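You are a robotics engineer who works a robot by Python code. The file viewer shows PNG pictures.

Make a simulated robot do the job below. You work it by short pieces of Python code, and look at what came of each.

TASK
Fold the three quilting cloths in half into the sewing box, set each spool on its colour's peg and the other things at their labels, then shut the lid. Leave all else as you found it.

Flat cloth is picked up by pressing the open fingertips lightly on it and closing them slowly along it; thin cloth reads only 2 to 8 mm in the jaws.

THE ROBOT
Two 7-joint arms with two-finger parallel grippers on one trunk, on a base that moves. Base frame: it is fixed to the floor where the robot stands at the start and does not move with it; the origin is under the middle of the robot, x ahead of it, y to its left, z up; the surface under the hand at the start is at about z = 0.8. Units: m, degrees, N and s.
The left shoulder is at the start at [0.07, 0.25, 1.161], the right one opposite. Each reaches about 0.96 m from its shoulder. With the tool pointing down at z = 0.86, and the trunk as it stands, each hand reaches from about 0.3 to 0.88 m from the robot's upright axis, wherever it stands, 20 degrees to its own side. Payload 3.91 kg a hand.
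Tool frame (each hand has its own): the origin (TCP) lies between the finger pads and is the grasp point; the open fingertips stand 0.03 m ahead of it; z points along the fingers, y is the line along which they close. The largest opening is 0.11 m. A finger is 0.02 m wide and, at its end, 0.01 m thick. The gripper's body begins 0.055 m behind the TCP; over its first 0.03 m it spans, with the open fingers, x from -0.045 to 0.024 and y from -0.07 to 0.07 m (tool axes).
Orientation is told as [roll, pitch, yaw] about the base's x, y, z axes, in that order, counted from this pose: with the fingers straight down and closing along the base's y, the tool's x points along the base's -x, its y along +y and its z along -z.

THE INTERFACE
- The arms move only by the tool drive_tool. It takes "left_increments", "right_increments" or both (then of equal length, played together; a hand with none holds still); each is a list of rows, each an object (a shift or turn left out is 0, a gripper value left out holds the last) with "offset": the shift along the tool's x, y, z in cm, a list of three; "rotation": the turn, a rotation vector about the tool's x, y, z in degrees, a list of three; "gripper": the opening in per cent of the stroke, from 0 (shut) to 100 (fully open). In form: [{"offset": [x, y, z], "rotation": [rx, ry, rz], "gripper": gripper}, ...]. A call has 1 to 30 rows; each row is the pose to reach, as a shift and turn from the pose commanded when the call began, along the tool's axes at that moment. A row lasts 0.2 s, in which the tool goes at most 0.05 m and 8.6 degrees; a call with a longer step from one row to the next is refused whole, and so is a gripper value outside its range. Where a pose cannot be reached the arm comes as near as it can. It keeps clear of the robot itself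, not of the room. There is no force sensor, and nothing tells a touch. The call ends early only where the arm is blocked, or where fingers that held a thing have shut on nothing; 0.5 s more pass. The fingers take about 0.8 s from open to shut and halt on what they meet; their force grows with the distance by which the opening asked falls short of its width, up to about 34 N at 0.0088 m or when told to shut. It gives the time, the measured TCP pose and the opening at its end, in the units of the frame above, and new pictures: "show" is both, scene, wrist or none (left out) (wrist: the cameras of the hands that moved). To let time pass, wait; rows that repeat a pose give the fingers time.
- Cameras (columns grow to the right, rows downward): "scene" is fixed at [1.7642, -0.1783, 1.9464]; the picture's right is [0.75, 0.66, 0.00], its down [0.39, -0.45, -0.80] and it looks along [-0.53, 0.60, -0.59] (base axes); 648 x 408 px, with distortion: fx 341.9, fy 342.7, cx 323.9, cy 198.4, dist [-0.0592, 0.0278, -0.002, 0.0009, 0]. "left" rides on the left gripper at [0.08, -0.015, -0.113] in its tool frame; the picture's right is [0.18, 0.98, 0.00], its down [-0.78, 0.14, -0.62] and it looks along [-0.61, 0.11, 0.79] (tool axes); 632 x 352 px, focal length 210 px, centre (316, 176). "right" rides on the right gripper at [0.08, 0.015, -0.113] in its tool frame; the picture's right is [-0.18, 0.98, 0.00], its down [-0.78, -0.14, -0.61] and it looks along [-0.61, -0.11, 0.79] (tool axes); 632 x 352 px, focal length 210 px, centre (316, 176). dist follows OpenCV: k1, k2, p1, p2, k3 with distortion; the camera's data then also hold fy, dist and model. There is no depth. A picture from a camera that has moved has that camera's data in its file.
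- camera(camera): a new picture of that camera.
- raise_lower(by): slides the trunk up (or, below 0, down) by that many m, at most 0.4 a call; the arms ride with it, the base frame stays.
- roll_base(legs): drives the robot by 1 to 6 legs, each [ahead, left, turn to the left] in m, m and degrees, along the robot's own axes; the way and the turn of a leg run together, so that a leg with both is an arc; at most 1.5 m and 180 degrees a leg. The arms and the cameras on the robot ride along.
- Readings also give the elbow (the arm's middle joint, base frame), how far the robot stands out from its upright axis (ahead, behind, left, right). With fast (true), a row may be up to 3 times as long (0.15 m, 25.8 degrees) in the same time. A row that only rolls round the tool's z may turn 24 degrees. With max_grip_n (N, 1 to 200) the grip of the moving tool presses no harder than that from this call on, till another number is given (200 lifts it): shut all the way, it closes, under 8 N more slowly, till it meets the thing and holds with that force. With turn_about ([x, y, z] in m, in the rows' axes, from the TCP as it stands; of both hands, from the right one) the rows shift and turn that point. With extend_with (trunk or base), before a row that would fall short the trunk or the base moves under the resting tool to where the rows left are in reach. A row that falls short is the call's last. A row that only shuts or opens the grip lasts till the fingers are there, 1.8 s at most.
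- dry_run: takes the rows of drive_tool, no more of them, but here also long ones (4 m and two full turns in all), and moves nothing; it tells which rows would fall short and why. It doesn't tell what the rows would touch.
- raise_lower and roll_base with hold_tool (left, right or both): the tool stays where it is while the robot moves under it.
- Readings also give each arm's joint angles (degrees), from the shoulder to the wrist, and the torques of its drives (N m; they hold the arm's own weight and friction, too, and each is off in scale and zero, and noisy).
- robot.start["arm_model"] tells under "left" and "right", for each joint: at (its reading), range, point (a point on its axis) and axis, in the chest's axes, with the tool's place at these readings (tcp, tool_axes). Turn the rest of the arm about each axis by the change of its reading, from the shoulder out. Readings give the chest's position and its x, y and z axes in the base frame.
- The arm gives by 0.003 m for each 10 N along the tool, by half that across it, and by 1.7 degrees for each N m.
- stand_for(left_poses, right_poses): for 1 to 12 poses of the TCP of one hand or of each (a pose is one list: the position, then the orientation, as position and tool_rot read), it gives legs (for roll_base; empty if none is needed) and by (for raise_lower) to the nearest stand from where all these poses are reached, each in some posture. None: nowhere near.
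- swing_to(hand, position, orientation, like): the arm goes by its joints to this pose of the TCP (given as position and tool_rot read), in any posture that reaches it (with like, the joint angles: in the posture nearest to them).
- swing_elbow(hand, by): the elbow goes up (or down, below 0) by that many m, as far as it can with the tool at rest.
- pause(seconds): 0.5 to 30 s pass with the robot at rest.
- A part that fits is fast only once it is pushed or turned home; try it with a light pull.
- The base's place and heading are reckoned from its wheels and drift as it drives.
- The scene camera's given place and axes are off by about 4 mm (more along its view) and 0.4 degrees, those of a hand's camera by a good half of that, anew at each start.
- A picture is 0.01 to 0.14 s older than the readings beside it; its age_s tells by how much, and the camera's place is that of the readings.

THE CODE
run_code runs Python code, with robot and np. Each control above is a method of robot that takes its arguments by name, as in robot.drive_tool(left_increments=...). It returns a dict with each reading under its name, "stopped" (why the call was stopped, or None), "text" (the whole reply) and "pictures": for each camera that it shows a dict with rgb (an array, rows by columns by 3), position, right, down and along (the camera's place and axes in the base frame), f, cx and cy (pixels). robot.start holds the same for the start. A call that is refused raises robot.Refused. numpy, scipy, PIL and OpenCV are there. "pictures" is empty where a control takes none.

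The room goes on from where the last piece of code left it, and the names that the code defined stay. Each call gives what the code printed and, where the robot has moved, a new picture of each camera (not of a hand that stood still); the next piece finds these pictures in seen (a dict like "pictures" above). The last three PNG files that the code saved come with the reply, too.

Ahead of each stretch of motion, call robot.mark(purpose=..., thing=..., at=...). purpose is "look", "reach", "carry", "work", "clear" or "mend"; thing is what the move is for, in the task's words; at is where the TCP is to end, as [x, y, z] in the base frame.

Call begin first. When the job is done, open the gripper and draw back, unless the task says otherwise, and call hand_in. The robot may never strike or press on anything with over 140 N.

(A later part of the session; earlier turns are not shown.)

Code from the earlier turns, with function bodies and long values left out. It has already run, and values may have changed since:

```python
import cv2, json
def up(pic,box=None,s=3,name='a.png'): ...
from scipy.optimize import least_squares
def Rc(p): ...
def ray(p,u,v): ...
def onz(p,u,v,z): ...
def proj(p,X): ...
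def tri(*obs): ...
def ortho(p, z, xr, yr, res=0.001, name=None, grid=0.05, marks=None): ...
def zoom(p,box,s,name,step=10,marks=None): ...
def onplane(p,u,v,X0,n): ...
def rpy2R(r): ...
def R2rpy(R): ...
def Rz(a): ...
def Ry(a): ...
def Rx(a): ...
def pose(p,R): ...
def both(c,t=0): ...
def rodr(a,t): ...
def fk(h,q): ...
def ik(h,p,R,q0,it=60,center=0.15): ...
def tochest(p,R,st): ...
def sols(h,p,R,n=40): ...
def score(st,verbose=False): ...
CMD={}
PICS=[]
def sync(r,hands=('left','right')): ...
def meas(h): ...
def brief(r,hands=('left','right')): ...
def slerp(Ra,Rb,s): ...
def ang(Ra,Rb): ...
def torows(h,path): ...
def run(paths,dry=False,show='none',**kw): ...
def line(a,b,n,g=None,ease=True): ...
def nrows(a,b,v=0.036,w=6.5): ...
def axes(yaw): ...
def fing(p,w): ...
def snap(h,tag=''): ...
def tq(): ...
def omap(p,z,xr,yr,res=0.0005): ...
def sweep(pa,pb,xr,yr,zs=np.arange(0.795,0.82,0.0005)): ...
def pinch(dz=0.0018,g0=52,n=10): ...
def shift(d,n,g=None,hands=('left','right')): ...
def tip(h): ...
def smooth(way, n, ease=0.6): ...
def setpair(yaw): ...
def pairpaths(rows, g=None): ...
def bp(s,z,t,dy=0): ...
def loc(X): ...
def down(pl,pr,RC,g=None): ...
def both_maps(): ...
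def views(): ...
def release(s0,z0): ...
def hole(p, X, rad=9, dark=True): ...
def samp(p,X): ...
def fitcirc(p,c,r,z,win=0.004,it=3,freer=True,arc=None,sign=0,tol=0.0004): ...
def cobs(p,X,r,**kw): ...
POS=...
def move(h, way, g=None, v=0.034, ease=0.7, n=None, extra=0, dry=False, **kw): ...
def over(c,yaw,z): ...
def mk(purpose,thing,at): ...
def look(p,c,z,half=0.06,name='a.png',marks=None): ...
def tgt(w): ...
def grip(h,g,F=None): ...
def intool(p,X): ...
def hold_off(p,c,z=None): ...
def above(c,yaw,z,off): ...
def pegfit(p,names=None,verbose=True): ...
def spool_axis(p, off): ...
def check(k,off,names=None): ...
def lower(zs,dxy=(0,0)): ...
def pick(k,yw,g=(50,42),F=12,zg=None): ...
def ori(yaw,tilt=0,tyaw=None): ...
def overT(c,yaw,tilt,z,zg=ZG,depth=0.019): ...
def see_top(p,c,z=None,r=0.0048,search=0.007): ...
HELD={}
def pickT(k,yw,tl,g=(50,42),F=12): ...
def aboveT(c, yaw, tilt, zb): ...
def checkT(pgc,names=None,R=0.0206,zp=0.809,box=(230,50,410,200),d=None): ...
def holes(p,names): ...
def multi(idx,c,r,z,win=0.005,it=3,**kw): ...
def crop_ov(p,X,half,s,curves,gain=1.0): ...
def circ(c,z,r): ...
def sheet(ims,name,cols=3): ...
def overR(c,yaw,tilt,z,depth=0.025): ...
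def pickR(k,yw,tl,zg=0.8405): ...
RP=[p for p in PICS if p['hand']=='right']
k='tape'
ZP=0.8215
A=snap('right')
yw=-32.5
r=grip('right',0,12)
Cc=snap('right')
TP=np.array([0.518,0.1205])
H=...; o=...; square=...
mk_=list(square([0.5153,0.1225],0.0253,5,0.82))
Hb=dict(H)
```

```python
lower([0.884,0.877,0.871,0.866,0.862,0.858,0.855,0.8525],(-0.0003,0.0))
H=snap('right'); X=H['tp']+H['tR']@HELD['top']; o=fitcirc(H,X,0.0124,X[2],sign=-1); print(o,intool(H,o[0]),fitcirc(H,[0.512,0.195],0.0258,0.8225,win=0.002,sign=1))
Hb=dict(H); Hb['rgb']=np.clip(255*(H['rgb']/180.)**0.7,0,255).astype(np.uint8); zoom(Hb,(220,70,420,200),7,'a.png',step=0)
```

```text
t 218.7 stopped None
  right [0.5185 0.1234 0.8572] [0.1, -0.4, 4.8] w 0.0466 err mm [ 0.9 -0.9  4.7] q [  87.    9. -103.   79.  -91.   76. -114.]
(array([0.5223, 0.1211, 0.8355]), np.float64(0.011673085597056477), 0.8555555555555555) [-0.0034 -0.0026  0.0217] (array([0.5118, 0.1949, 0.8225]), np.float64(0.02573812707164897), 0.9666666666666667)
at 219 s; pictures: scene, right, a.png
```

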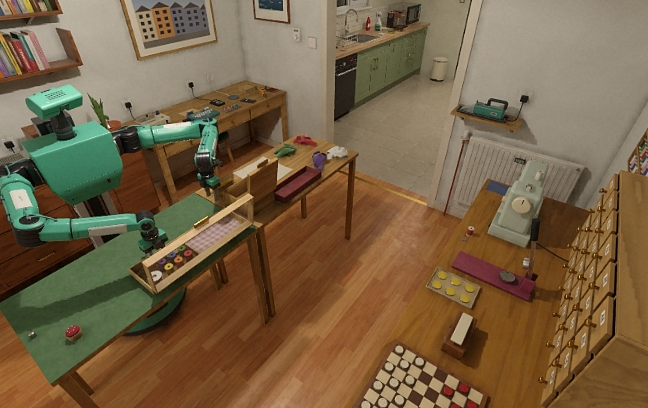

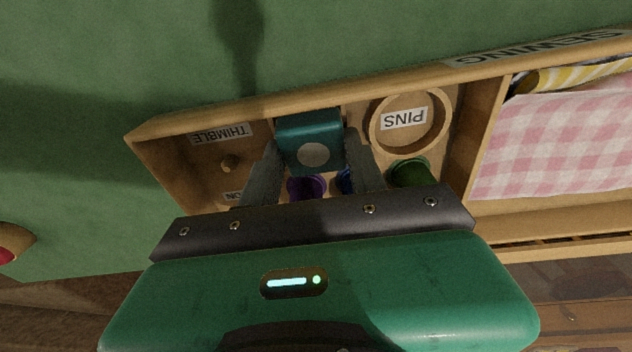

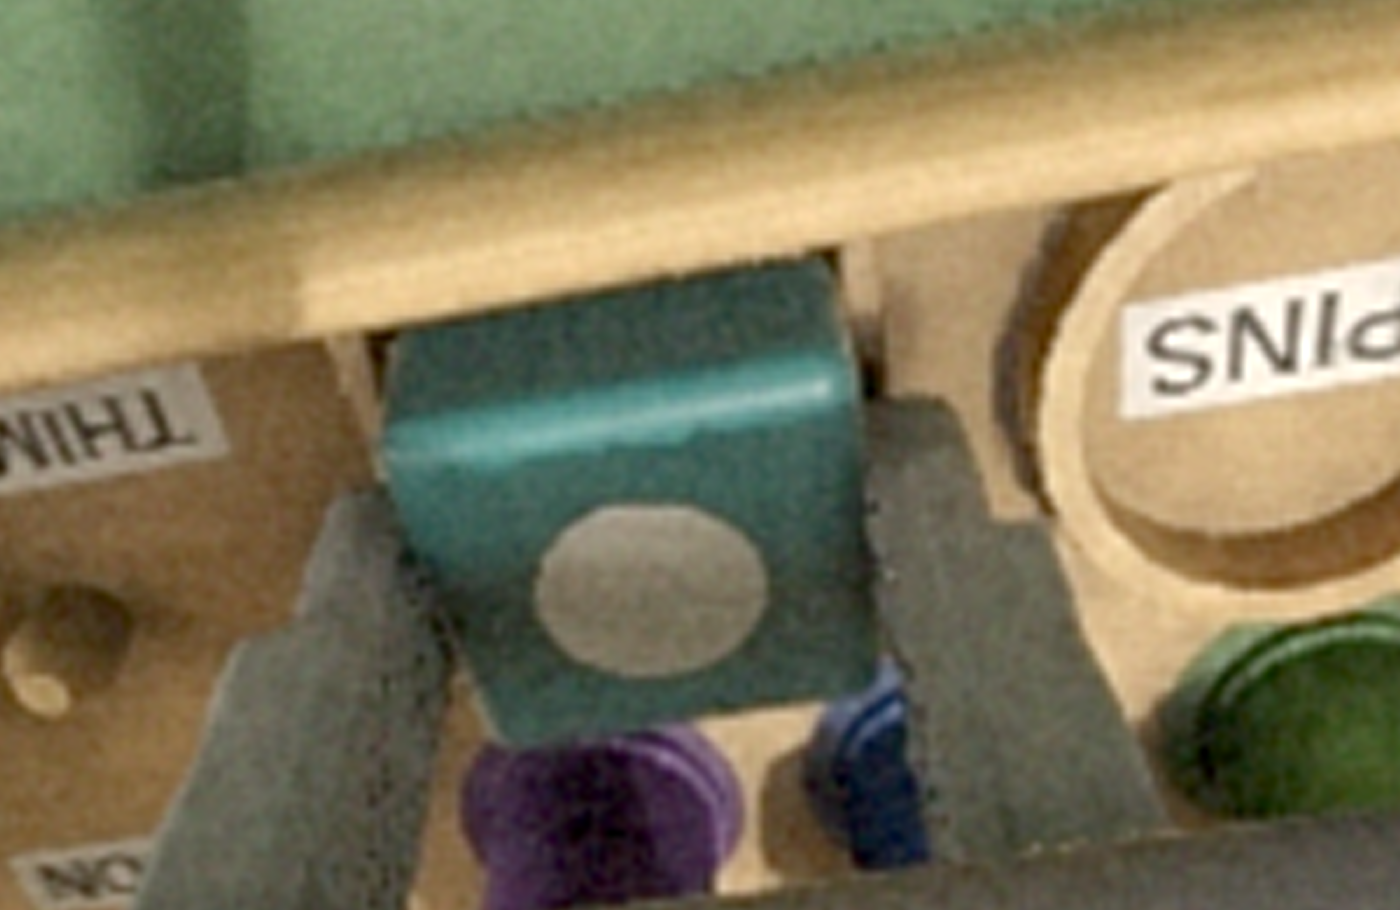

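```python
def edgepts(p,X,r,win=0.004,sign=-1):
    th=np.radians(np.arange(0,360,4.)); U2=np.c_[np.cos(th),np.sin(th)]; rs=r+np.linspace(-win,win,61)
    Q=np.concatenate([X[:2]+U2[:,None,:]*rs[None,:,None],np.full((len(th),61,1),X[2])],-1); I=samp(p,Q)[...,0]
    I=cv2.GaussianBlur(I,(9,1),2); G=np.clip(sign*np.gradient(I,axis=1),0,None)+1e-9; j=G.argmax(1); Wt=G**2*(abs(np.arange(61)[None]-j[:,None])<=8); rr=(Wt*rs).sum(1)/Wt.sum(1)
    return proj(p,np.c_[X[:2]+U2*rr[:,None],np.full(len(th),X[2])])
def dotpose(p,X,r=0.0124,yaw=5):
    uv=edgepts(p,X,r); rays=[ray(p,*a) for a in uv]; o=rays[0][0]; D=np.array([d for _,d in rays])
    def f(a):
        n=Rz(yaw)@Ry(a[3])@Rx(a[4])@[0,0,1]; P=o+D*(((a[:3]-o)@n)/(D@n))[:,None]; return np.linalg.norm(P-a[:3],axis=1)-r
    s=least_squares(f,np.r_[X,0,0],x_scale=[.001,.001,.001,1,1],loss='soft_l1',f_scale=0.0002); return s.x
RP=[p for p in PICS if p['hand']=='right']
print('now',dotpose(H,o[0])); print('hover',dotpose(RP[-2],np.array([0.5186,0.1205,0.8688])))
print('grasp',dotpose(Cc,np.array([0.5465,-0.1797,0.8215]),yaw=-32)); print('A',dotpose(A,np.array([0.5457,-0.1789,0.8215]),yaw=-32))
def boxwire(c,yaw,pitch,a=0.0236,h=0.022):
    R=Rz(yaw)@Ry(pitch); t=np.linspace(-1,1,15); P=[]
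    for z in (0,-h):
        for s in (-1,1): P+=[[s*a,u*a,z] for u in t]+[[u*a,s*a,z] for u in t]
    return np.array(P)@R.T+c
sheet([crop_ov(A,[0.5457,-0.1789,0.815],45,7,[(boxwire(np.array([0.5457,-0.1789,0.8215]),-32.5,0),(255,0,0))]),
       crop_ov(Cc,[0.5465,-0.1797,0.815],45,7,[(boxwire(np.array([0.5465,-0.1797,0.8215]),-32.5,0),(255,0,0))]),
       crop_ov(RP[-2],[0.5186,0.1205,0.862],45,7,[(boxwire(np.array([0.5186,0.1205,0.8688]),5,0),(255,0,0))]),
       crop_ov(RP[45],[0.5495,-0.18,0.812],45,7,[(boxwire(np.array([0.5495,-0.18,0.8215]),-32.5,0),(255,0,0))])],'a.png',2)
```

```text
now [0.5218 0.1213 0.8366 9.3752 0.2686]
hover [ 0.5186  0.1204  0.8686 -0.8564  0.504 ]
grasp [ 0.5464 -0.1795  0.8218 -1.0286 -0.2729]
A [ 0.5456 -0.1788  0.8216 -0.9677 -0.365 ]
at 219 s; pictures: a.png
```

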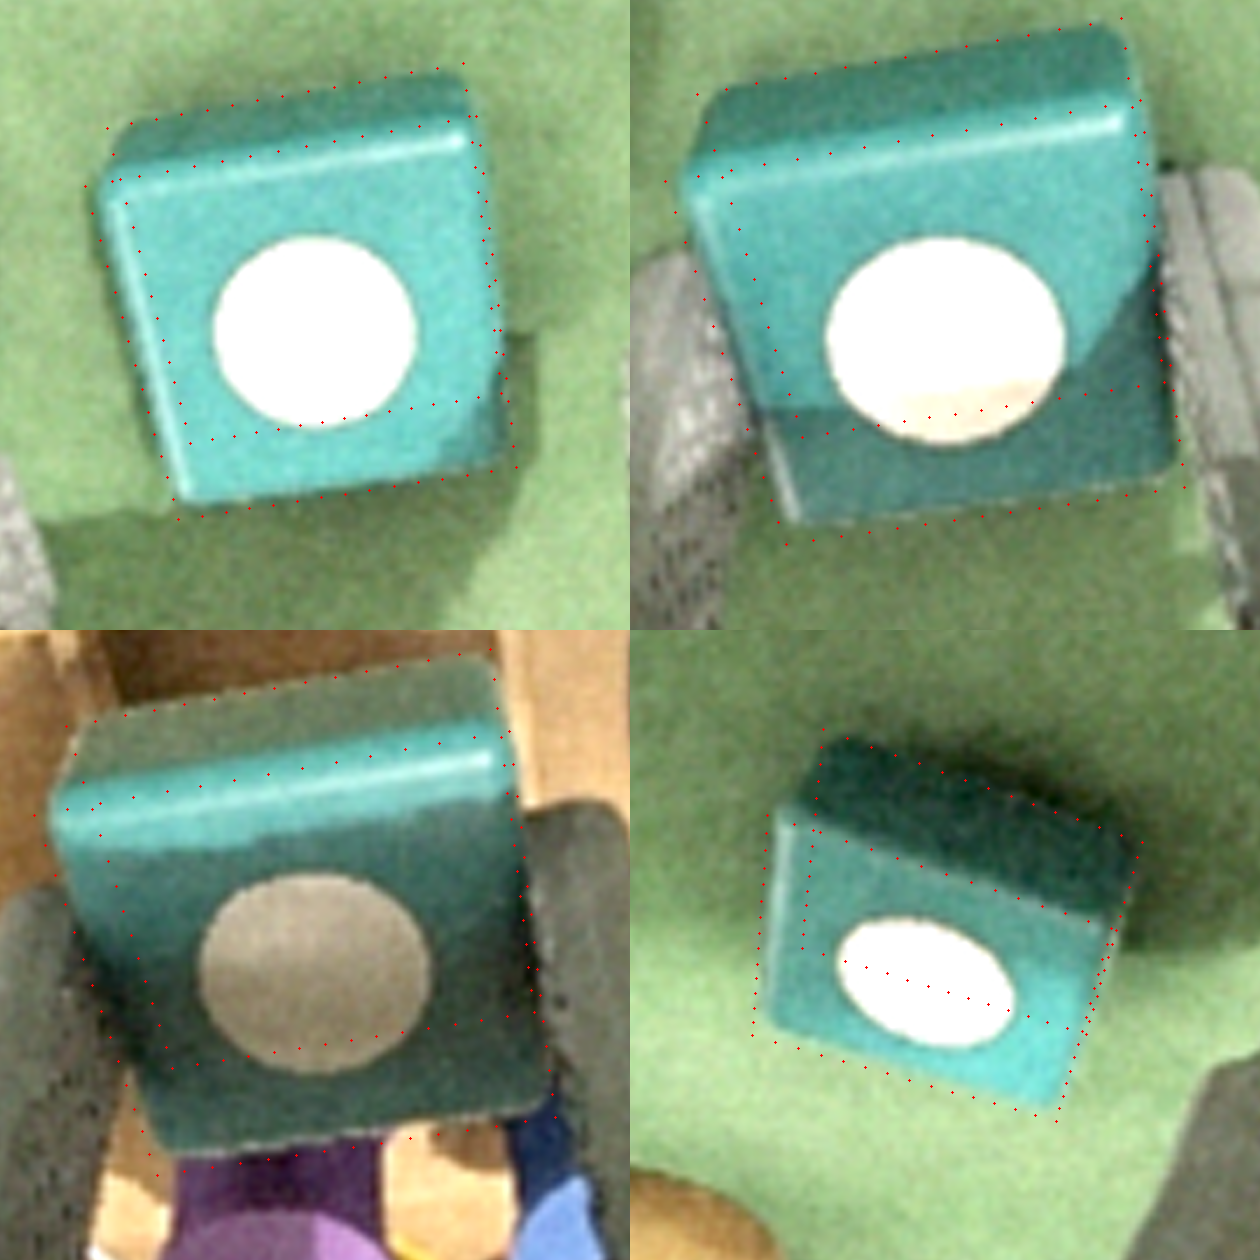

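```python
a=dotpose(H,o[0]); n=Rz(5)@Ry(a[3]+0.9)@[0,0,1.]
HELD.update(top=intool(H,a[:3]),ax=H['tR'].T@(-n)); print(HELD['top'],HELD['ax'])
TP=np.array([0.5194,0.1203])
mk('mend','tape measure',aboveT(TP,5,10,0.811))
p=CMD['right'][0]; e=tgt(aboveT(TP,5,10,0.825)); print(e)
move('right',[[p[0],p[1],0.863,5,1],e],n=6)
H=snap('right'); X=H['tp']+H['tR']@HELD['top']; a=dotpose(H,X); print(a,intool(H,a[:3]),fitcirc(H,[0.512,0.195],0.0258,0.8225,win=0.002,sign=1))
Hb=dict(H); Hb['rgb']=np.clip(255*(H['rgb']/180.)**0.7,0,255).astype(np.uint8); zoom(Hb,(220,70,420,200),7,'a.png',step=0)
```

```text
[-0.003  -0.0024  0.0207] [ 0.1852 -0.0023  0.9827]
[np.float64(0.5137363504458378), np.float64(0.12382216152053023), np.float64(0.8663176994886057), 5, 10]
t 220.3 stopped None
  right [0.5129 0.1231 0.8672] [-0.1, -9.9, 4.9] w 0.0464 err mm [-0.8 -0.7  0.9] q [  90.   10. -105.   88. -100.   72. -105.]
[ 0.5201  0.1214  0.8477  0.5896 -0.5571] [-0.0036 -0.0023  0.0205] (array([0.5129, 0.1953, 0.8225]), np.float64(0.025715138460317477), 0.8)
at 220 s; pictures: scene, right, a.png
```

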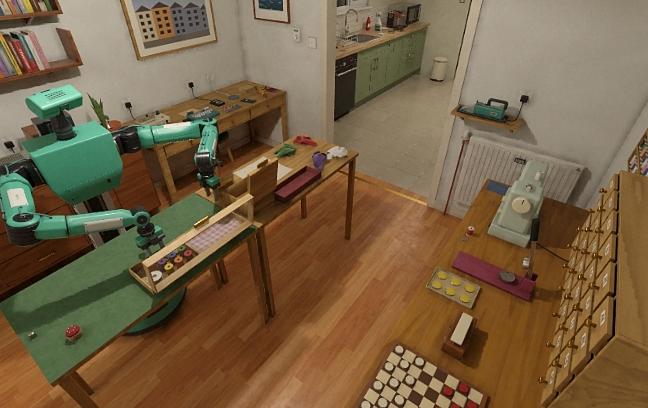

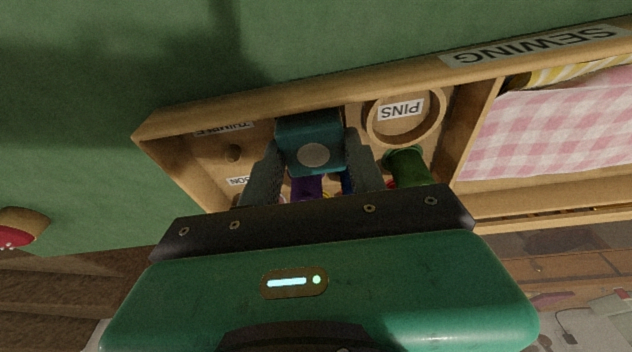

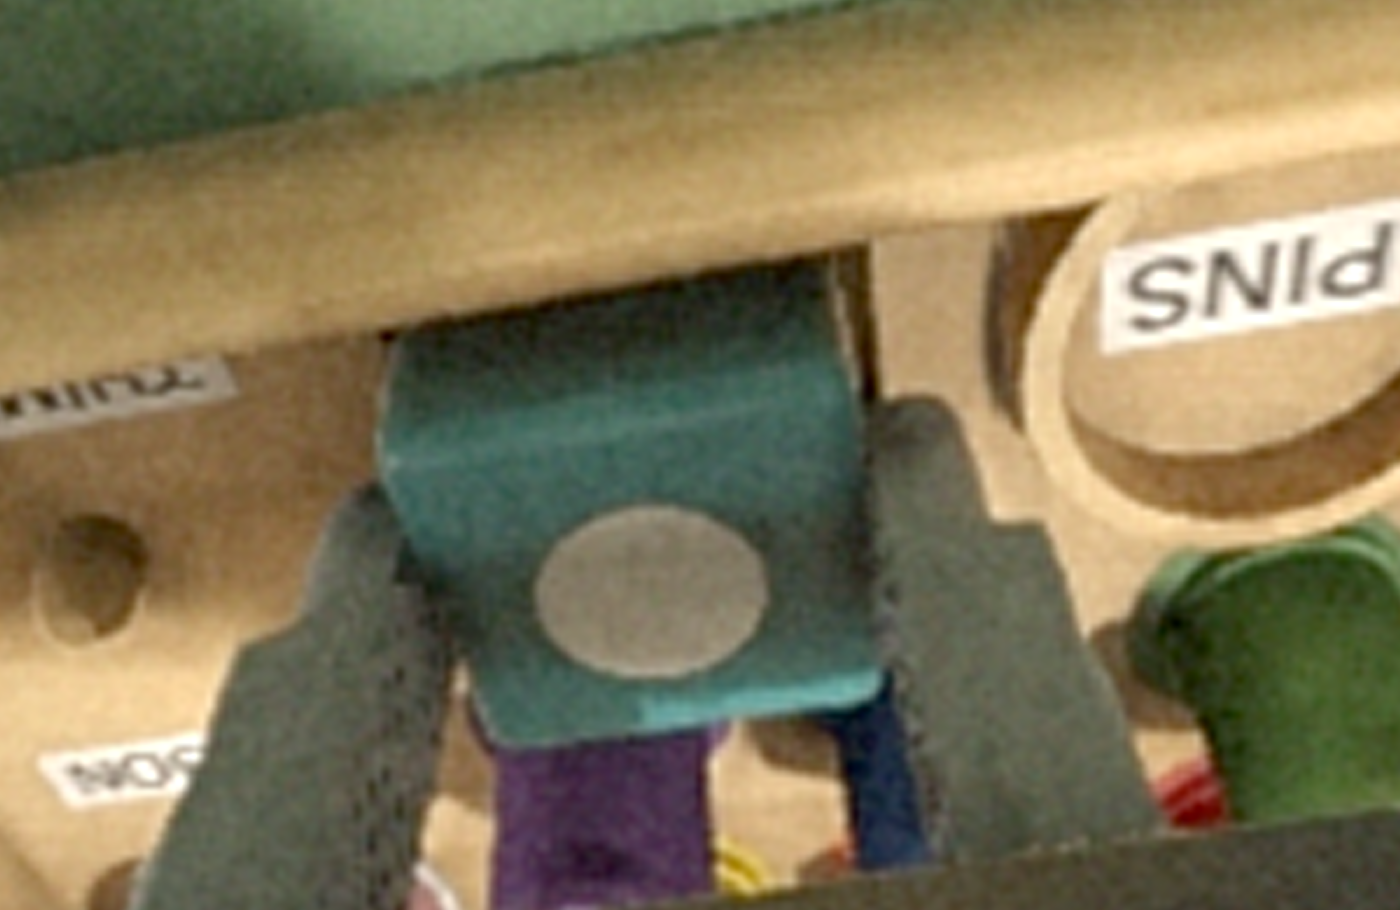

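```python
lower([0.865,0.8625,0.860,0.8575,0.855,0.853],(0.0015,-0.0008))
H=snap('right'); X=H['tp']+H['tR']@HELD['top']; a=dotpose(H,X); print(a,intool(H,a[:3]),fitcirc(H,[0.512,0.195],0.0258,0.8225,win=0.002,sign=1))
Hb=dict(H); Hb['rgb']=np.clip(255*(H['rgb']/180.)**0.7,0,255).astype(np.uint8); zoom(Hb,(220,70,420,200),7,'a.png',step=0)
```

```text
t 221.7 stopped None
  right [0.5148 0.122  0.8542] [-0.1, -9.9, 4.9] w 0.0464 err mm [-0.4 -1.   1.2] q [  88.   10. -106.   87. -101.   71. -105.]
[ 0.5218  0.1201  0.8345  0.6012 -0.2213] [-0.0033 -0.0025  0.0206] (array([0.5127, 0.195 , 0.8225]), np.float64(0.025648490742701945), 0.7666666666666667)
at 222 s; pictures: scene, right, a.png
```

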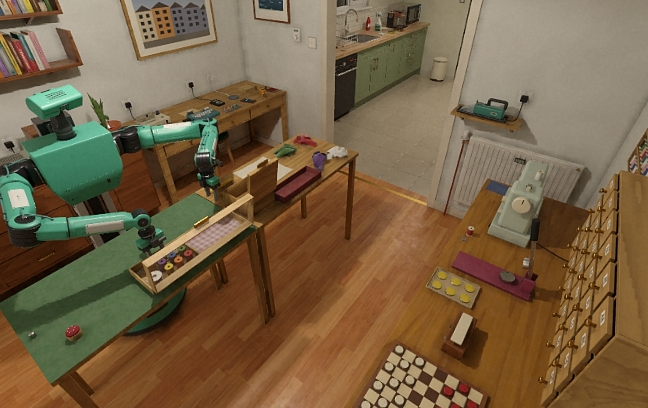

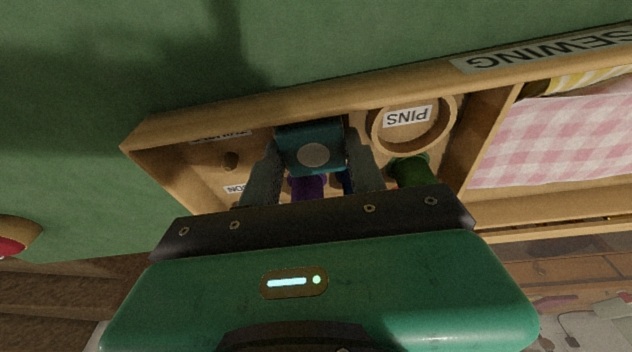

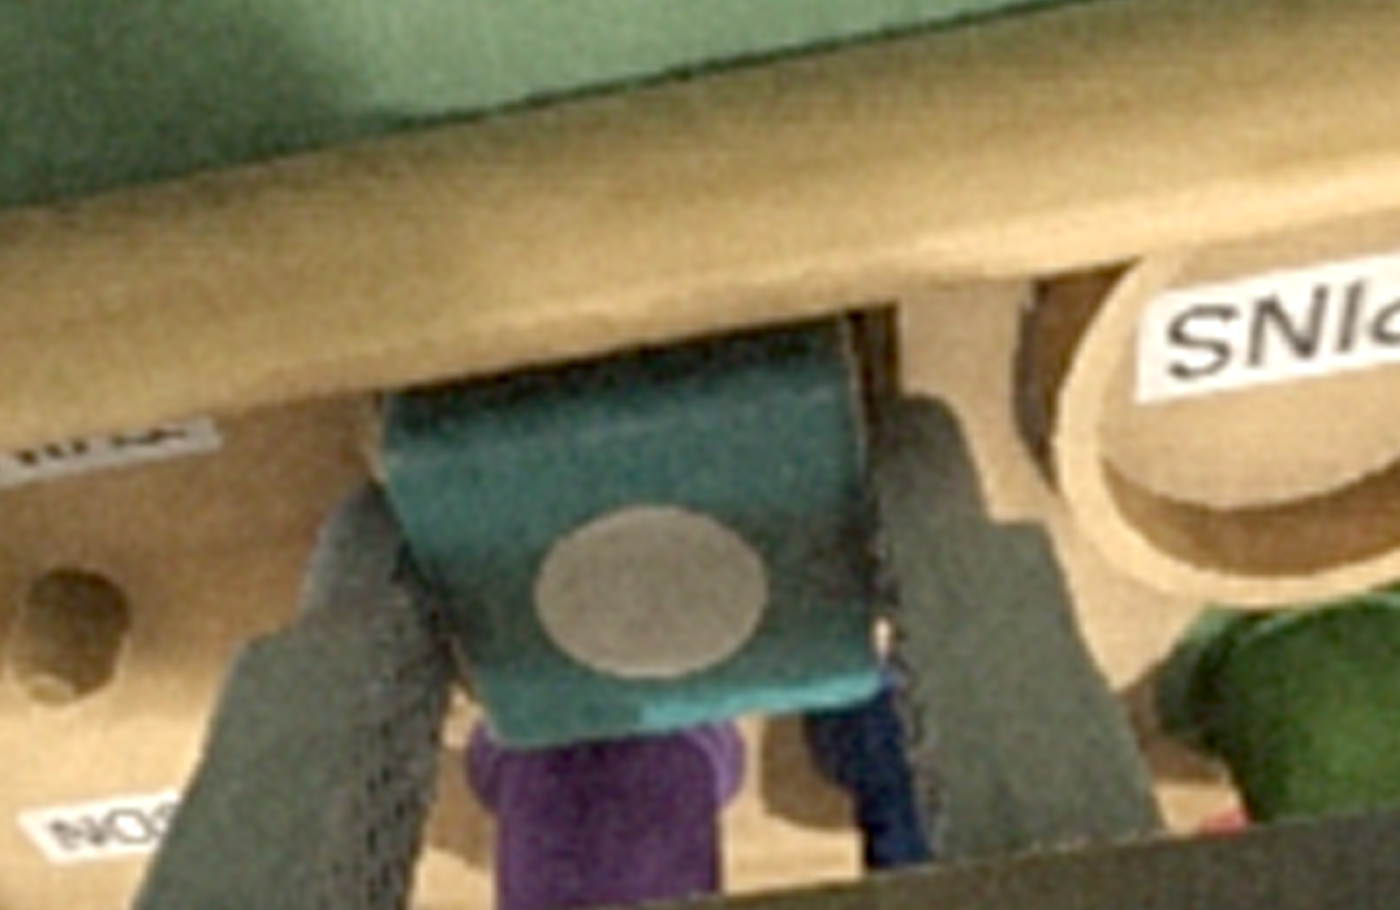

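```python
mk('clear','tape measure',list(CMD['right'][0][:2])+[0.9])
grip('right',49)
H=snap('right'); print('tape',dotpose(H,np.array([0.521,0.120,0.831])))
p=CMD['right'][0]
k='pins'; yw=0; POS[k]=[0.624,-0.281]
mk('reach','pincushion',overT(POS[k],yw,0,0.845))
way=[[p[0],p[1],0.88,5,10],[p[0]+0.003,p[1]-0.03,0.905,5,8],[0.565,-0.1,0.91,3,4],tgt(overT(POS[k],yw,0,0.893))]
move('right',way,g=(49,64),v=0.031)
A=snap('right'); look(A,POS[k],0.822,half=0.04,name='a.png')
RP=[p for p in PICS if p['hand']=='right']
idx=[i for i,p in enumerate(RP) if 20<proj(p,np.array([[0.624,-0.281,0.815]]))[0][0]<610 and 25<proj(p,np.array([[0.624,-0.281,0.815]]))[0][1]<170]
print(idx)
cur=[(circ(POS[k],0.7995,0.024),(0,255,0)),(circ(POS[k],0.822,0.024),(0,255,255))]
sel=[i for i in idx if np.linalg.norm(RP[i]['position']-np.r_[POS[k],0.81])<0.33][-6:]; print(sel)
sheet([crop_ov(RP[i],np.r_[POS[k],0.815],45,5.5,cur) for i in sel],'b.png')
```

```text
t 222.3 stopped None
  right [0.5146 0.1214 0.8543] [0.0, -10.0, 4.9] w 0.0544 err mm [-0.6 -1.6  1.3] q [  88.   10. -106.   87. -101.   71. -105.]
tape [ 0.5239  0.1202  0.8294 -0.2517 -0.1774]
t 226.5 stopped None
  right [ 0.6238 -0.2789  0.8928] [0.2, -0.1, 0.0] w 0.0694 err mm [-1.  -1.6  0.3] q [  91.   42. -104.   70.  -85.   78. -153.]
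[56, 63, 64, 76]
[56, 63, 64, 76]
at 226 s; pictures: scene, right, a.png, b.png
```

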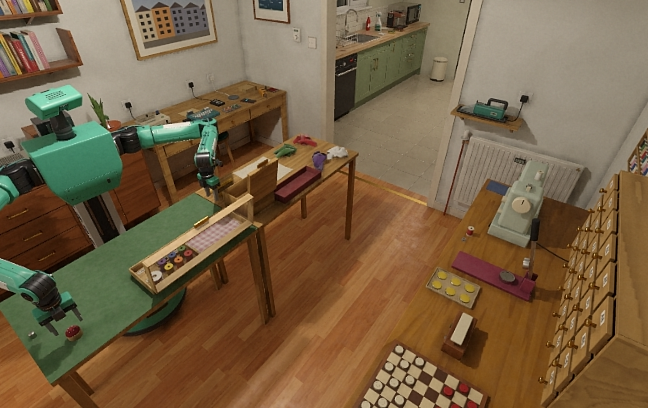

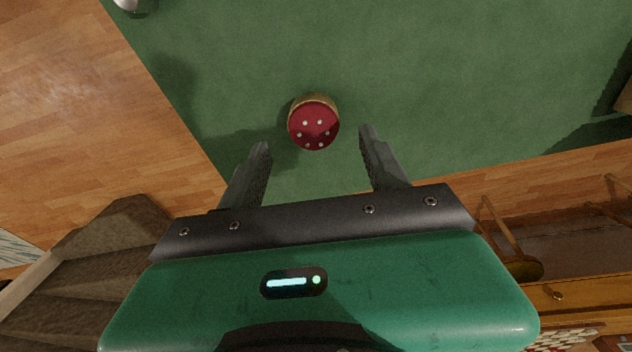

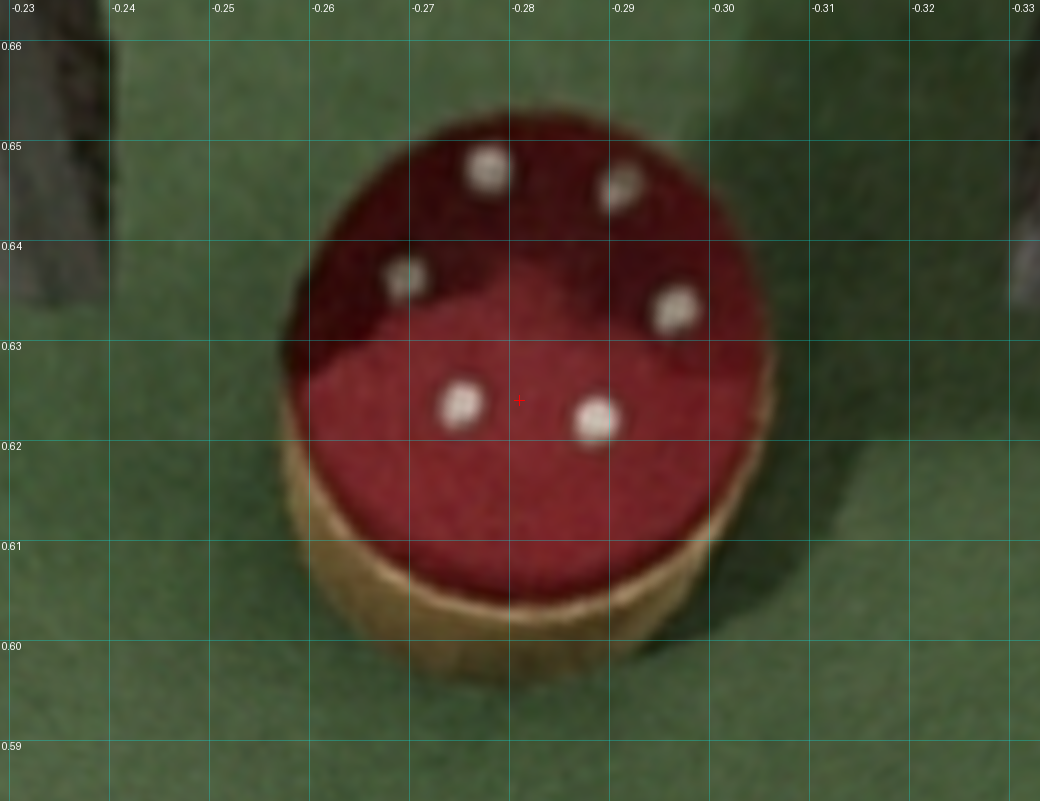

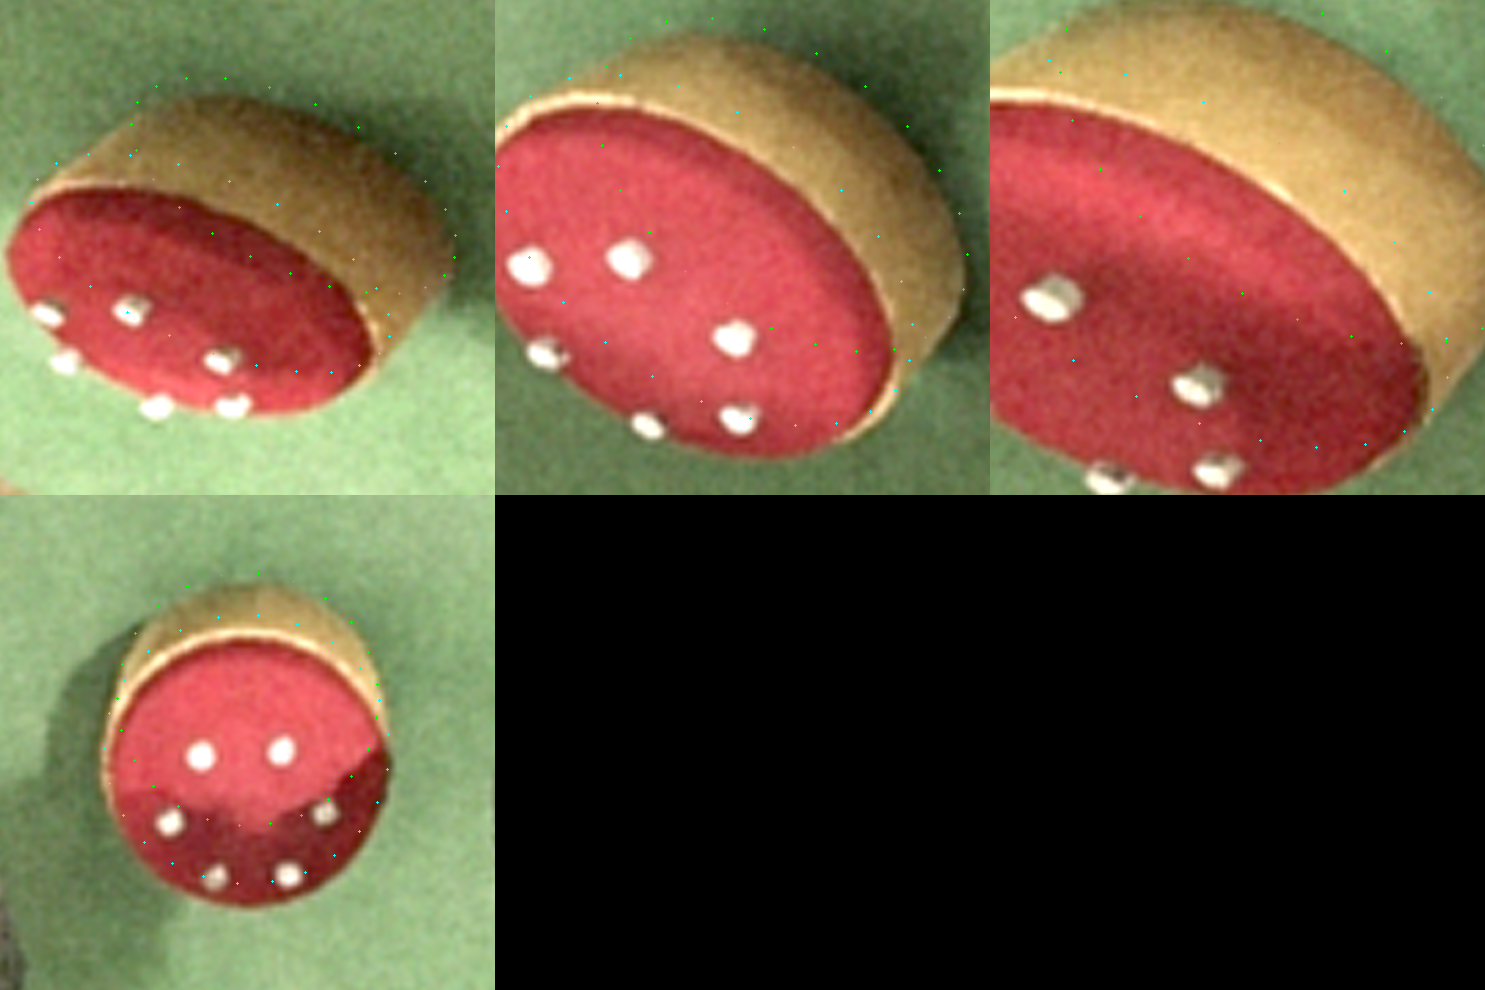

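```python
def pins(p,c,z=0.838,r=0.0125):
    # pin heads: bright, unsaturated blobs near the hexagon
    out=[]; im=p['rgb'].astype(float); g=im[...,1]; g=cv2.GaussianBlur(g,(0,0),0.7)
    for a in np.radians(np.arange(6)*60+A0):
        u,v=proj(p,np.array([[c[0]+r*np.cos(a),c[1]+r*np.sin(a),z]]))[0]; u0,v0=int(round(u)),int(round(v)); w=g[v0-5:v0+6,u0-5:u0+6]
        j,i=np.unravel_index(w.argmax(),w.shape); u0+=i-5; v0+=j-5; w=g[v0-4:v0+5,u0-4:u0+5]; lo=np.percentile(w,25)
        wt=np.clip((w-lo)/(w.max()-lo)*2.5-0.4,0,1); yy,xx=np.mgrid[v0-4:v0+5,u0-4:u0+5]; out.append(((wt*xx).sum()/wt.sum(),(wt*yy).sum()/wt.sum()))
    return out
A0=23
pa=pins(A,[0.626,-0.282]); pb=pins(RP[63],[0.626,-0.282]); 
Xs=np.array([tri((A,)+a,(RP[63],)+b)[0] for a,b in zip(pa,pb)]); print(Xs,Xs.mean(0))
for p in (A,RP[63],RP[64],RP[56]):
    d=np.degrees(np.arctan2(p['position'][1]+0.282,p['position'][0]-0.626))
    print(round(d),fitcirc(p,[0.626,-0.282],0.024,0.7995,win=0.003,freer=False,arc=(d-65,d+65)))
POS[k]=[0.626,-0.282]
move('right',[tgt(overT(POS[k],yw,0,0.845))],g=(64,54),v=0.012)
B=snap('right')
r=grip('right',0,12); Cc=snap('right')
for p in (B,Cc):
    d=np.degrees(np.arctan2(p['position'][1]+0.282,p['position'][0]-0.626)); print(fitcirc(p,[0.626,-0.282],0.024,0.7995,win=0.003,freer=False,arc=(d-65,d+65)))
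pc=pins(B,[0.626,-0.282]); Xs2=np.array([tri((A,)+a,(RP[63],)+b,(B,)+c)[0] for a,b,c in zip(pa,pb,pc)]); print(Xs2.mean(0))
cur=[(circ(POS[k],0.7995,0.024),(0,255,0)),(circ(POS[k],0.824,0.024),(0,255,255))]
sheet([crop_ov(p,np.r_[POS[k],0.815],45,8,cur) for p in (A,Cc)],'a.png')
```

```text
[[ 0.6355 -0.2759  0.8433]
 [ 0.6257 -0.2693  0.842 ]
 [ 0.6146 -0.2739  0.8424]
 [ 0.6133 -0.2859  0.8422]
 [ 0.6228 -0.2929  0.8431]
 [ 0.6339 -0.2882  0.8432]] [ 0.6243 -0.281   0.8427]
168 (array([ 0.6254, -0.2811,  0.7995]), 0.024, 0.9318181818181818)
112 (array([ 0.6255, -0.2827,  0.7995]), 0.024, 0.9772727272727273)
112 (array([ 0.6252, -0.2833,  0.7995]), 0.024, 0.9772727272727273)
117 (array([ 0.6264, -0.283 ,  0.7995]), 0.024, 0.8409090909090909)
t 227.7 stopped None
  right [ 0.6261 -0.2794  0.8449] [0.1, 0.2, 0.0] w 0.0594 err mm [-0.7 -1.1  0.4] q [  87.   41. -104.   67.  -86.   74. -154.]
t 229.4 stopped None
  right [ 0.6262 -0.2794  0.8453] [-0.1, -0.1, 0.0] w 0.0468 err mm [-0.6 -1.1  0.8] q [  87.   41. -104.   67.  -86.   74. -154.]
(array([ 0.6254, -0.2814,  0.7995]), 0.024, 0.9090909090909091)
(array([ 0.6251, -0.2817,  0.7995]), 0.024, 0.9772727272727273)
[ 0.6243 -0.2809  0.8431]
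at 229 s; pictures: scene, right, a.png
```

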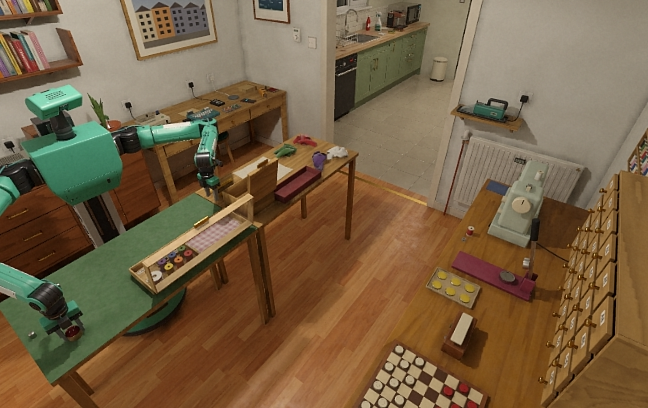

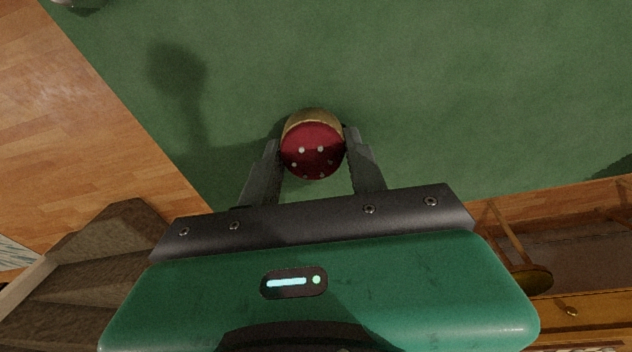

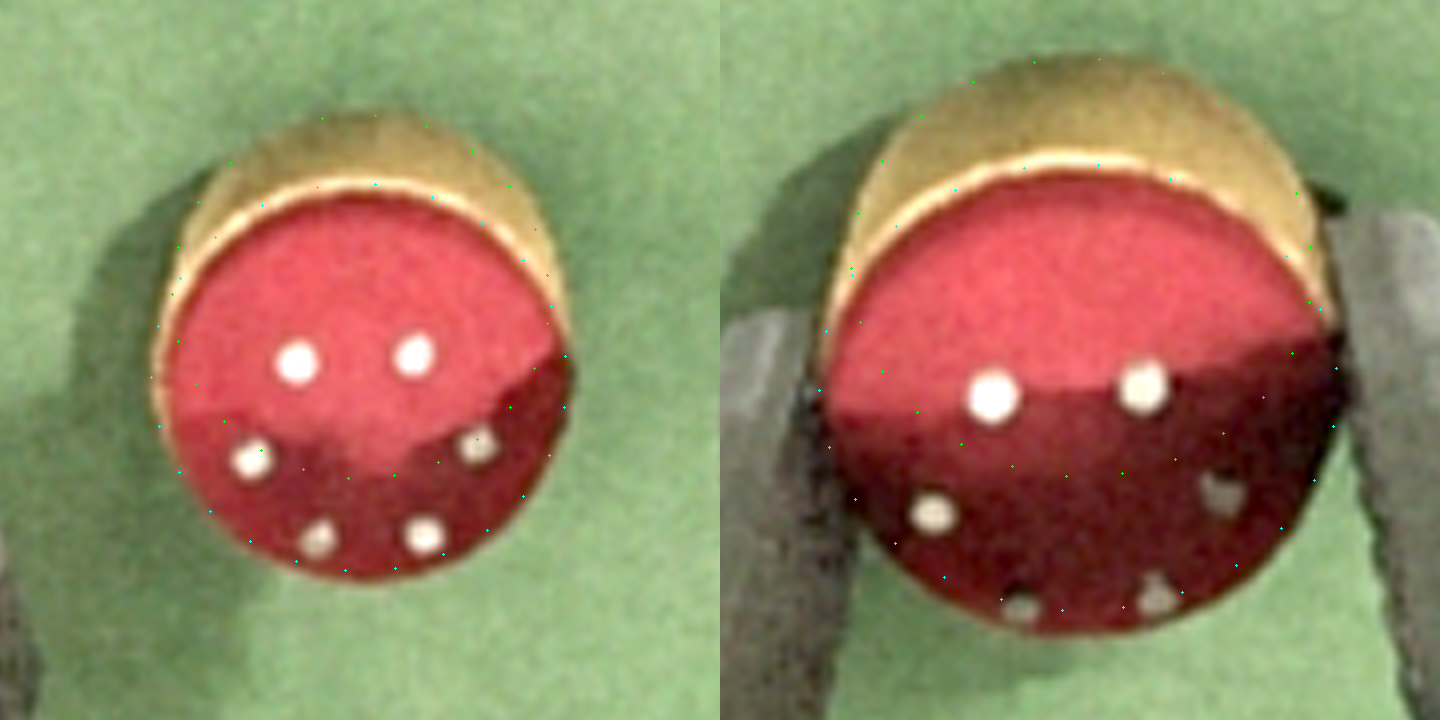

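```python
up(Cc,'a.png') if False else None
zoom(Cc,(0,0,632,352),2,'a.png',step=0)
S=snap('scene'); zoom(S,(130,60,530,360),3,'b.png',step=0)
print(meas('right'))
```

```text
(array([ 0.6262, -0.2794,  0.8453]), array([[-1.    ,  0.    ,  0.0017],
       [ 0.    ,  1.    , -0.0017],
       [-0.0017, -0.0017, -1.    ]]))
at 229 s; pictures: a.png, b.png
```

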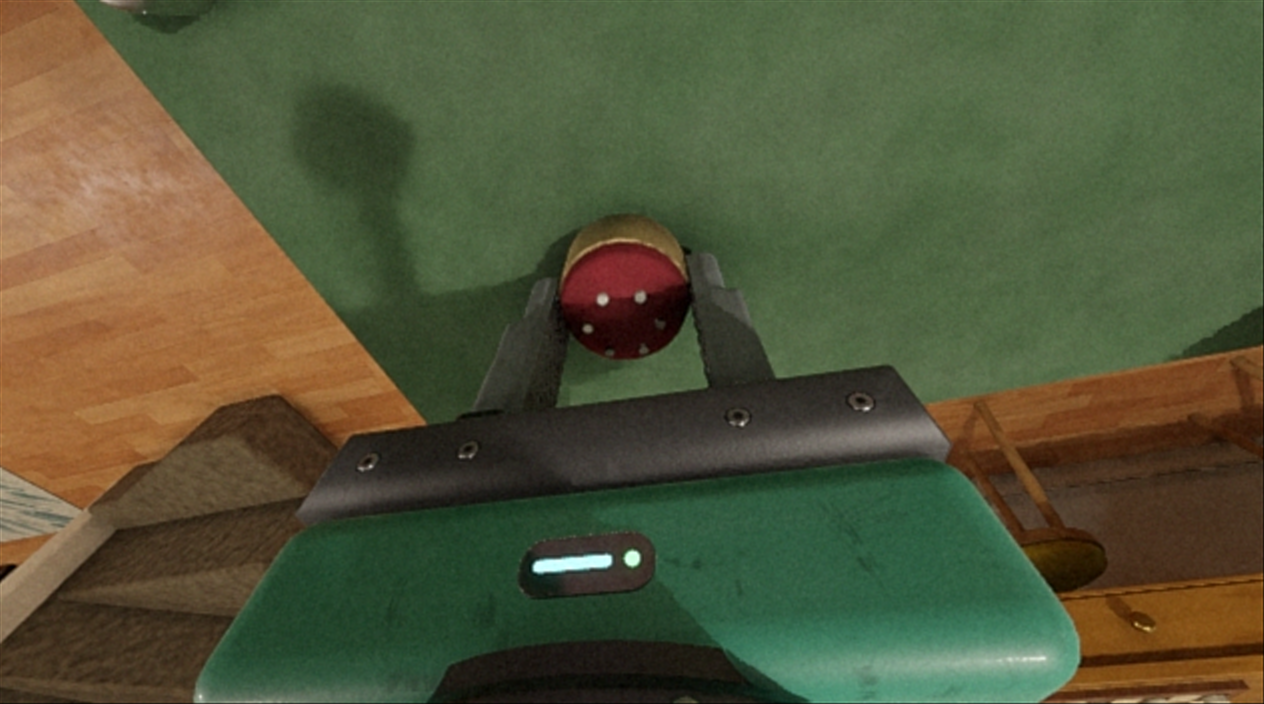

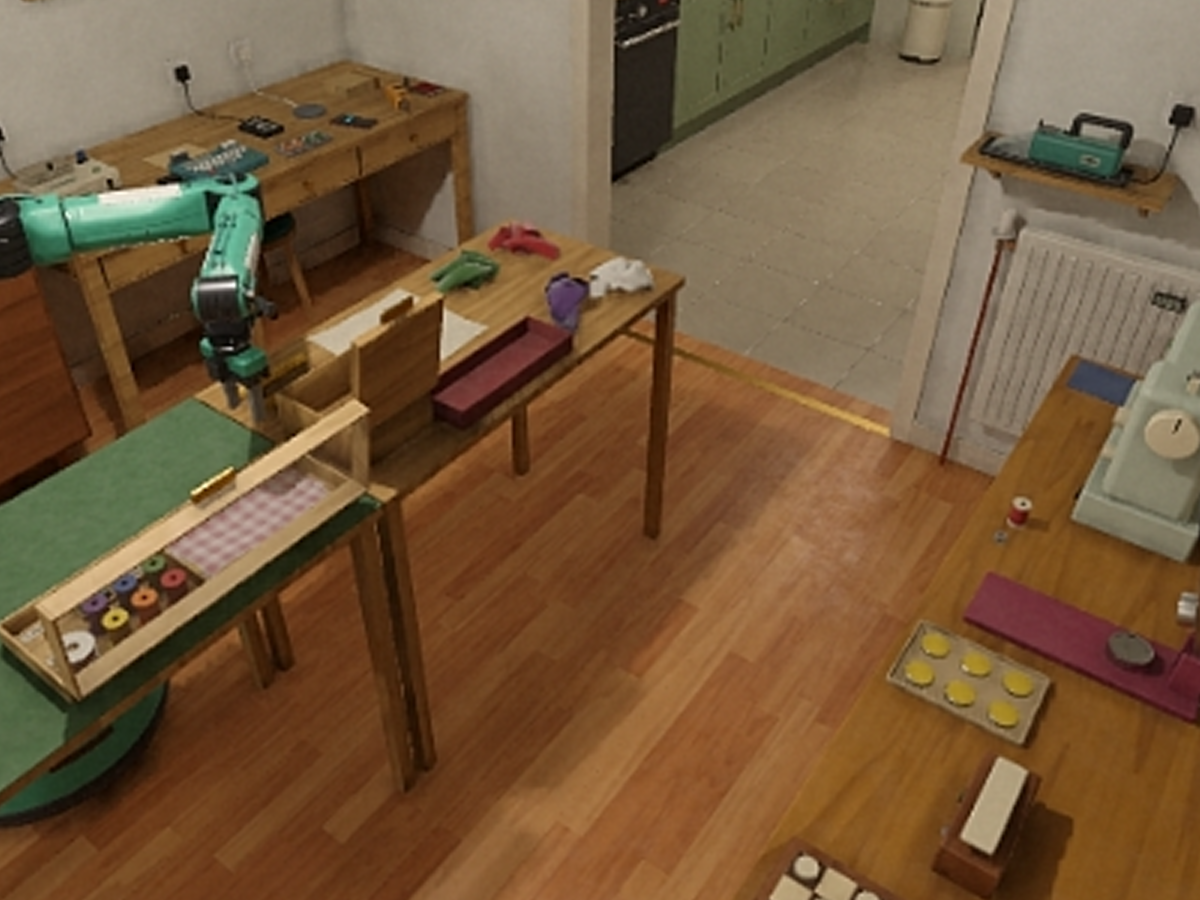

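```python
HELD={'top':intool(Cc,[0.6248,-0.2816,0.824]),'ax':Cc['tR'].T@np.array([0,0,-1.]),'h':0.0245,'r':0.0243,'pic':Cc}
RING=np.array([0.5119,0.1951])
w=tgt(aboveT(RING,5,0,0.845)); print(np.round(w,4))
way=[[0.622,-0.272,0.885,0,0],[0.575,-0.17,0.925,1,0],[0.525,0.02,0.932,3,0],[w[0],w[1]-0.02,0.925,5,0],w]
move('right',way,dry=True)
mk('carry','pincushion',w)
r=move('right',way)
H=snap('right'); zoom(H,(196,40,436,220),5,'a.png',step=0)
```

```text
[0.514  0.1989 0.8903 5.     0.    ]
every row is in reach
t 234.0 stopped None
  right [0.5137 0.1982 0.8916] [-0.1, 0.1, 5.0] w 0.0468 err mm [-0.3 -0.7  1.3] q [  90.   -1. -102.   71.  -86.   79. -113.]
at 234 s; pictures: scene, right, a.png
```

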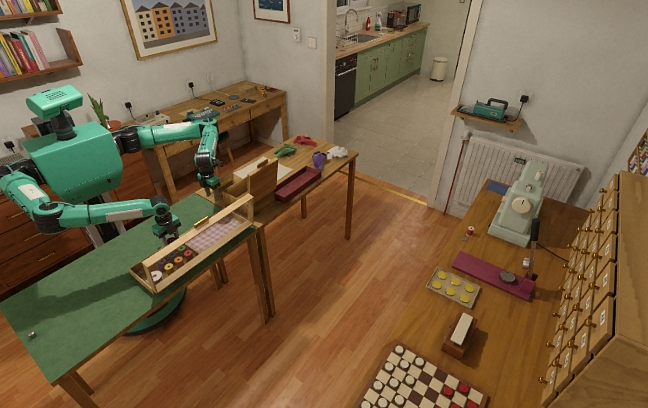

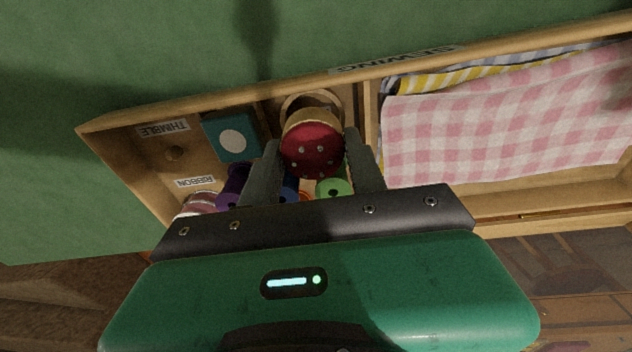

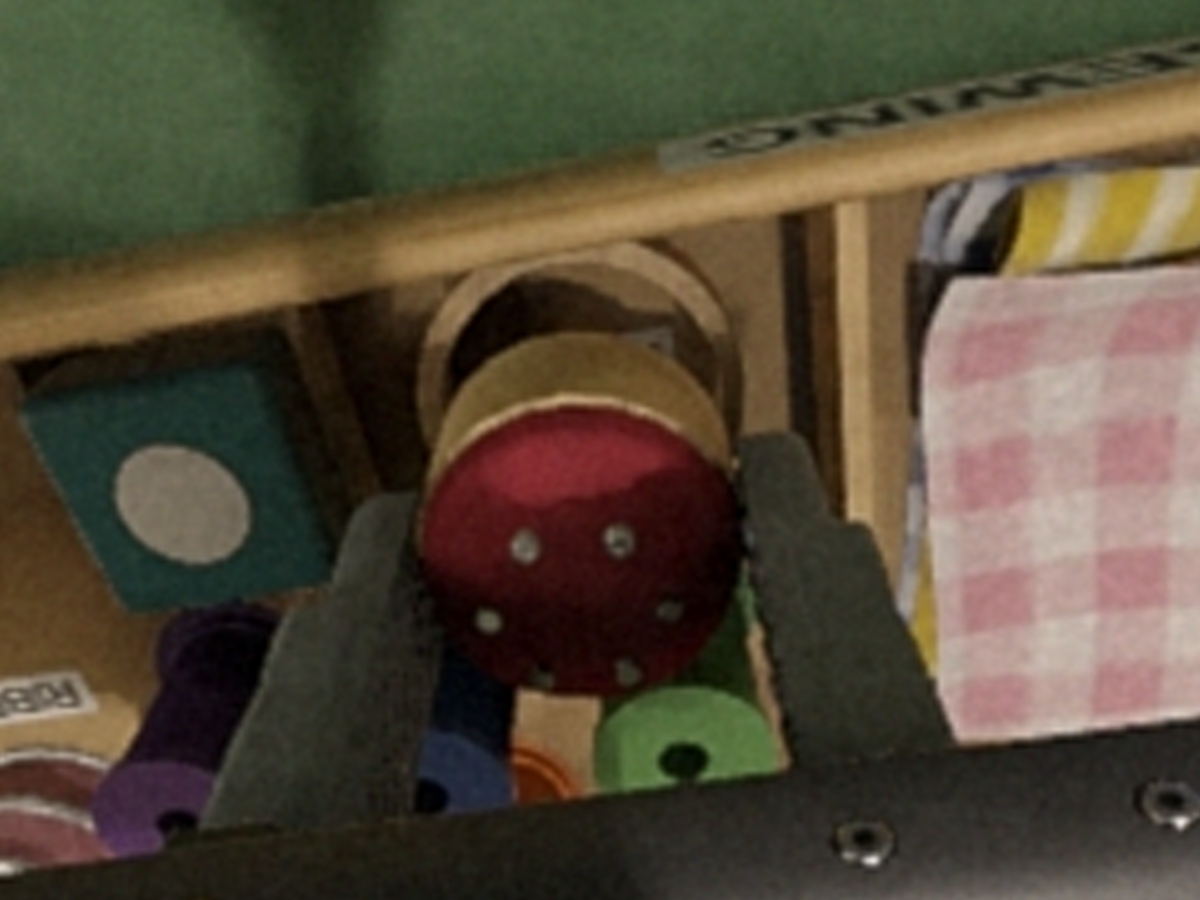

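```python
d=np.degrees(np.arctan2(*(H['position'][:2]-RING)[::-1])); print(d)
a=fitcirc(H,RING,0.0257,0.8225,win=0.002,sign=1,freer=False,arc=(d-70,d+70)); print('ring inner',a)
a2=fitcirc(H,RING,0.030,0.8225,win=0.002,sign=-1,freer=False,arc=(d-75,d+75)); print('ring outer',a2)
bot=H['tp']+H['tR']@(HELD['top']+HELD['h']*HELD['ax']); top=H['tp']+H['tR']@HELD['top']; print('bot',bot,'top',top)
for rr in (0.0235,0.024,0.0245):
    b=fitcirc(H,bot,rr,bot[2],win=0.002,freer=False,arc=(d-65,d+65)); print(rr,b)
# motion of cushion within the grip
A=cv2.cvtColor(Cc['rgb'],cv2.COLOR_RGB2GRAY).astype(np.float32);B=cv2.cvtColor(H['rgb'],cv2.COLOR_RGB2GRAY).astype(np.float32)
im=crop_ov(H,bot,55,9,[(circ(RING,0.8225,0.0257),(0,255,255)),(circ(RING,0.8225,0.030),(0,255,255)),(circ(bot,bot[2],0.024),(255,0,255)),(circ(top,top[2],0.024),(255,255,0))]); im.save('a.png')
zoom(Cc,(196,40,436,220),5,'b.png',step=0)
```

```text
172.02187548440793
ring inner (array([0.5117, 0.1956, 0.8225]), 0.0257, 0.9574468085106383)
ring outer (array([0.5116, 0.1953, 0.8225]), 0.03, 0.6)
bot [0.5123 0.1959 0.8458] top [0.5124 0.1959 0.8703]
0.0235 (array([0.5125, 0.196 , 0.8458]), 0.0235, 0.9545454545454546)
0.024 (array([0.5131, 0.1959, 0.8458]), 0.024, 0.9090909090909091)
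0.0245 (array([0.5138, 0.1958, 0.8458]), 0.0245, 0.9090909090909091)
at 234 s; pictures: a.png, b.png
```

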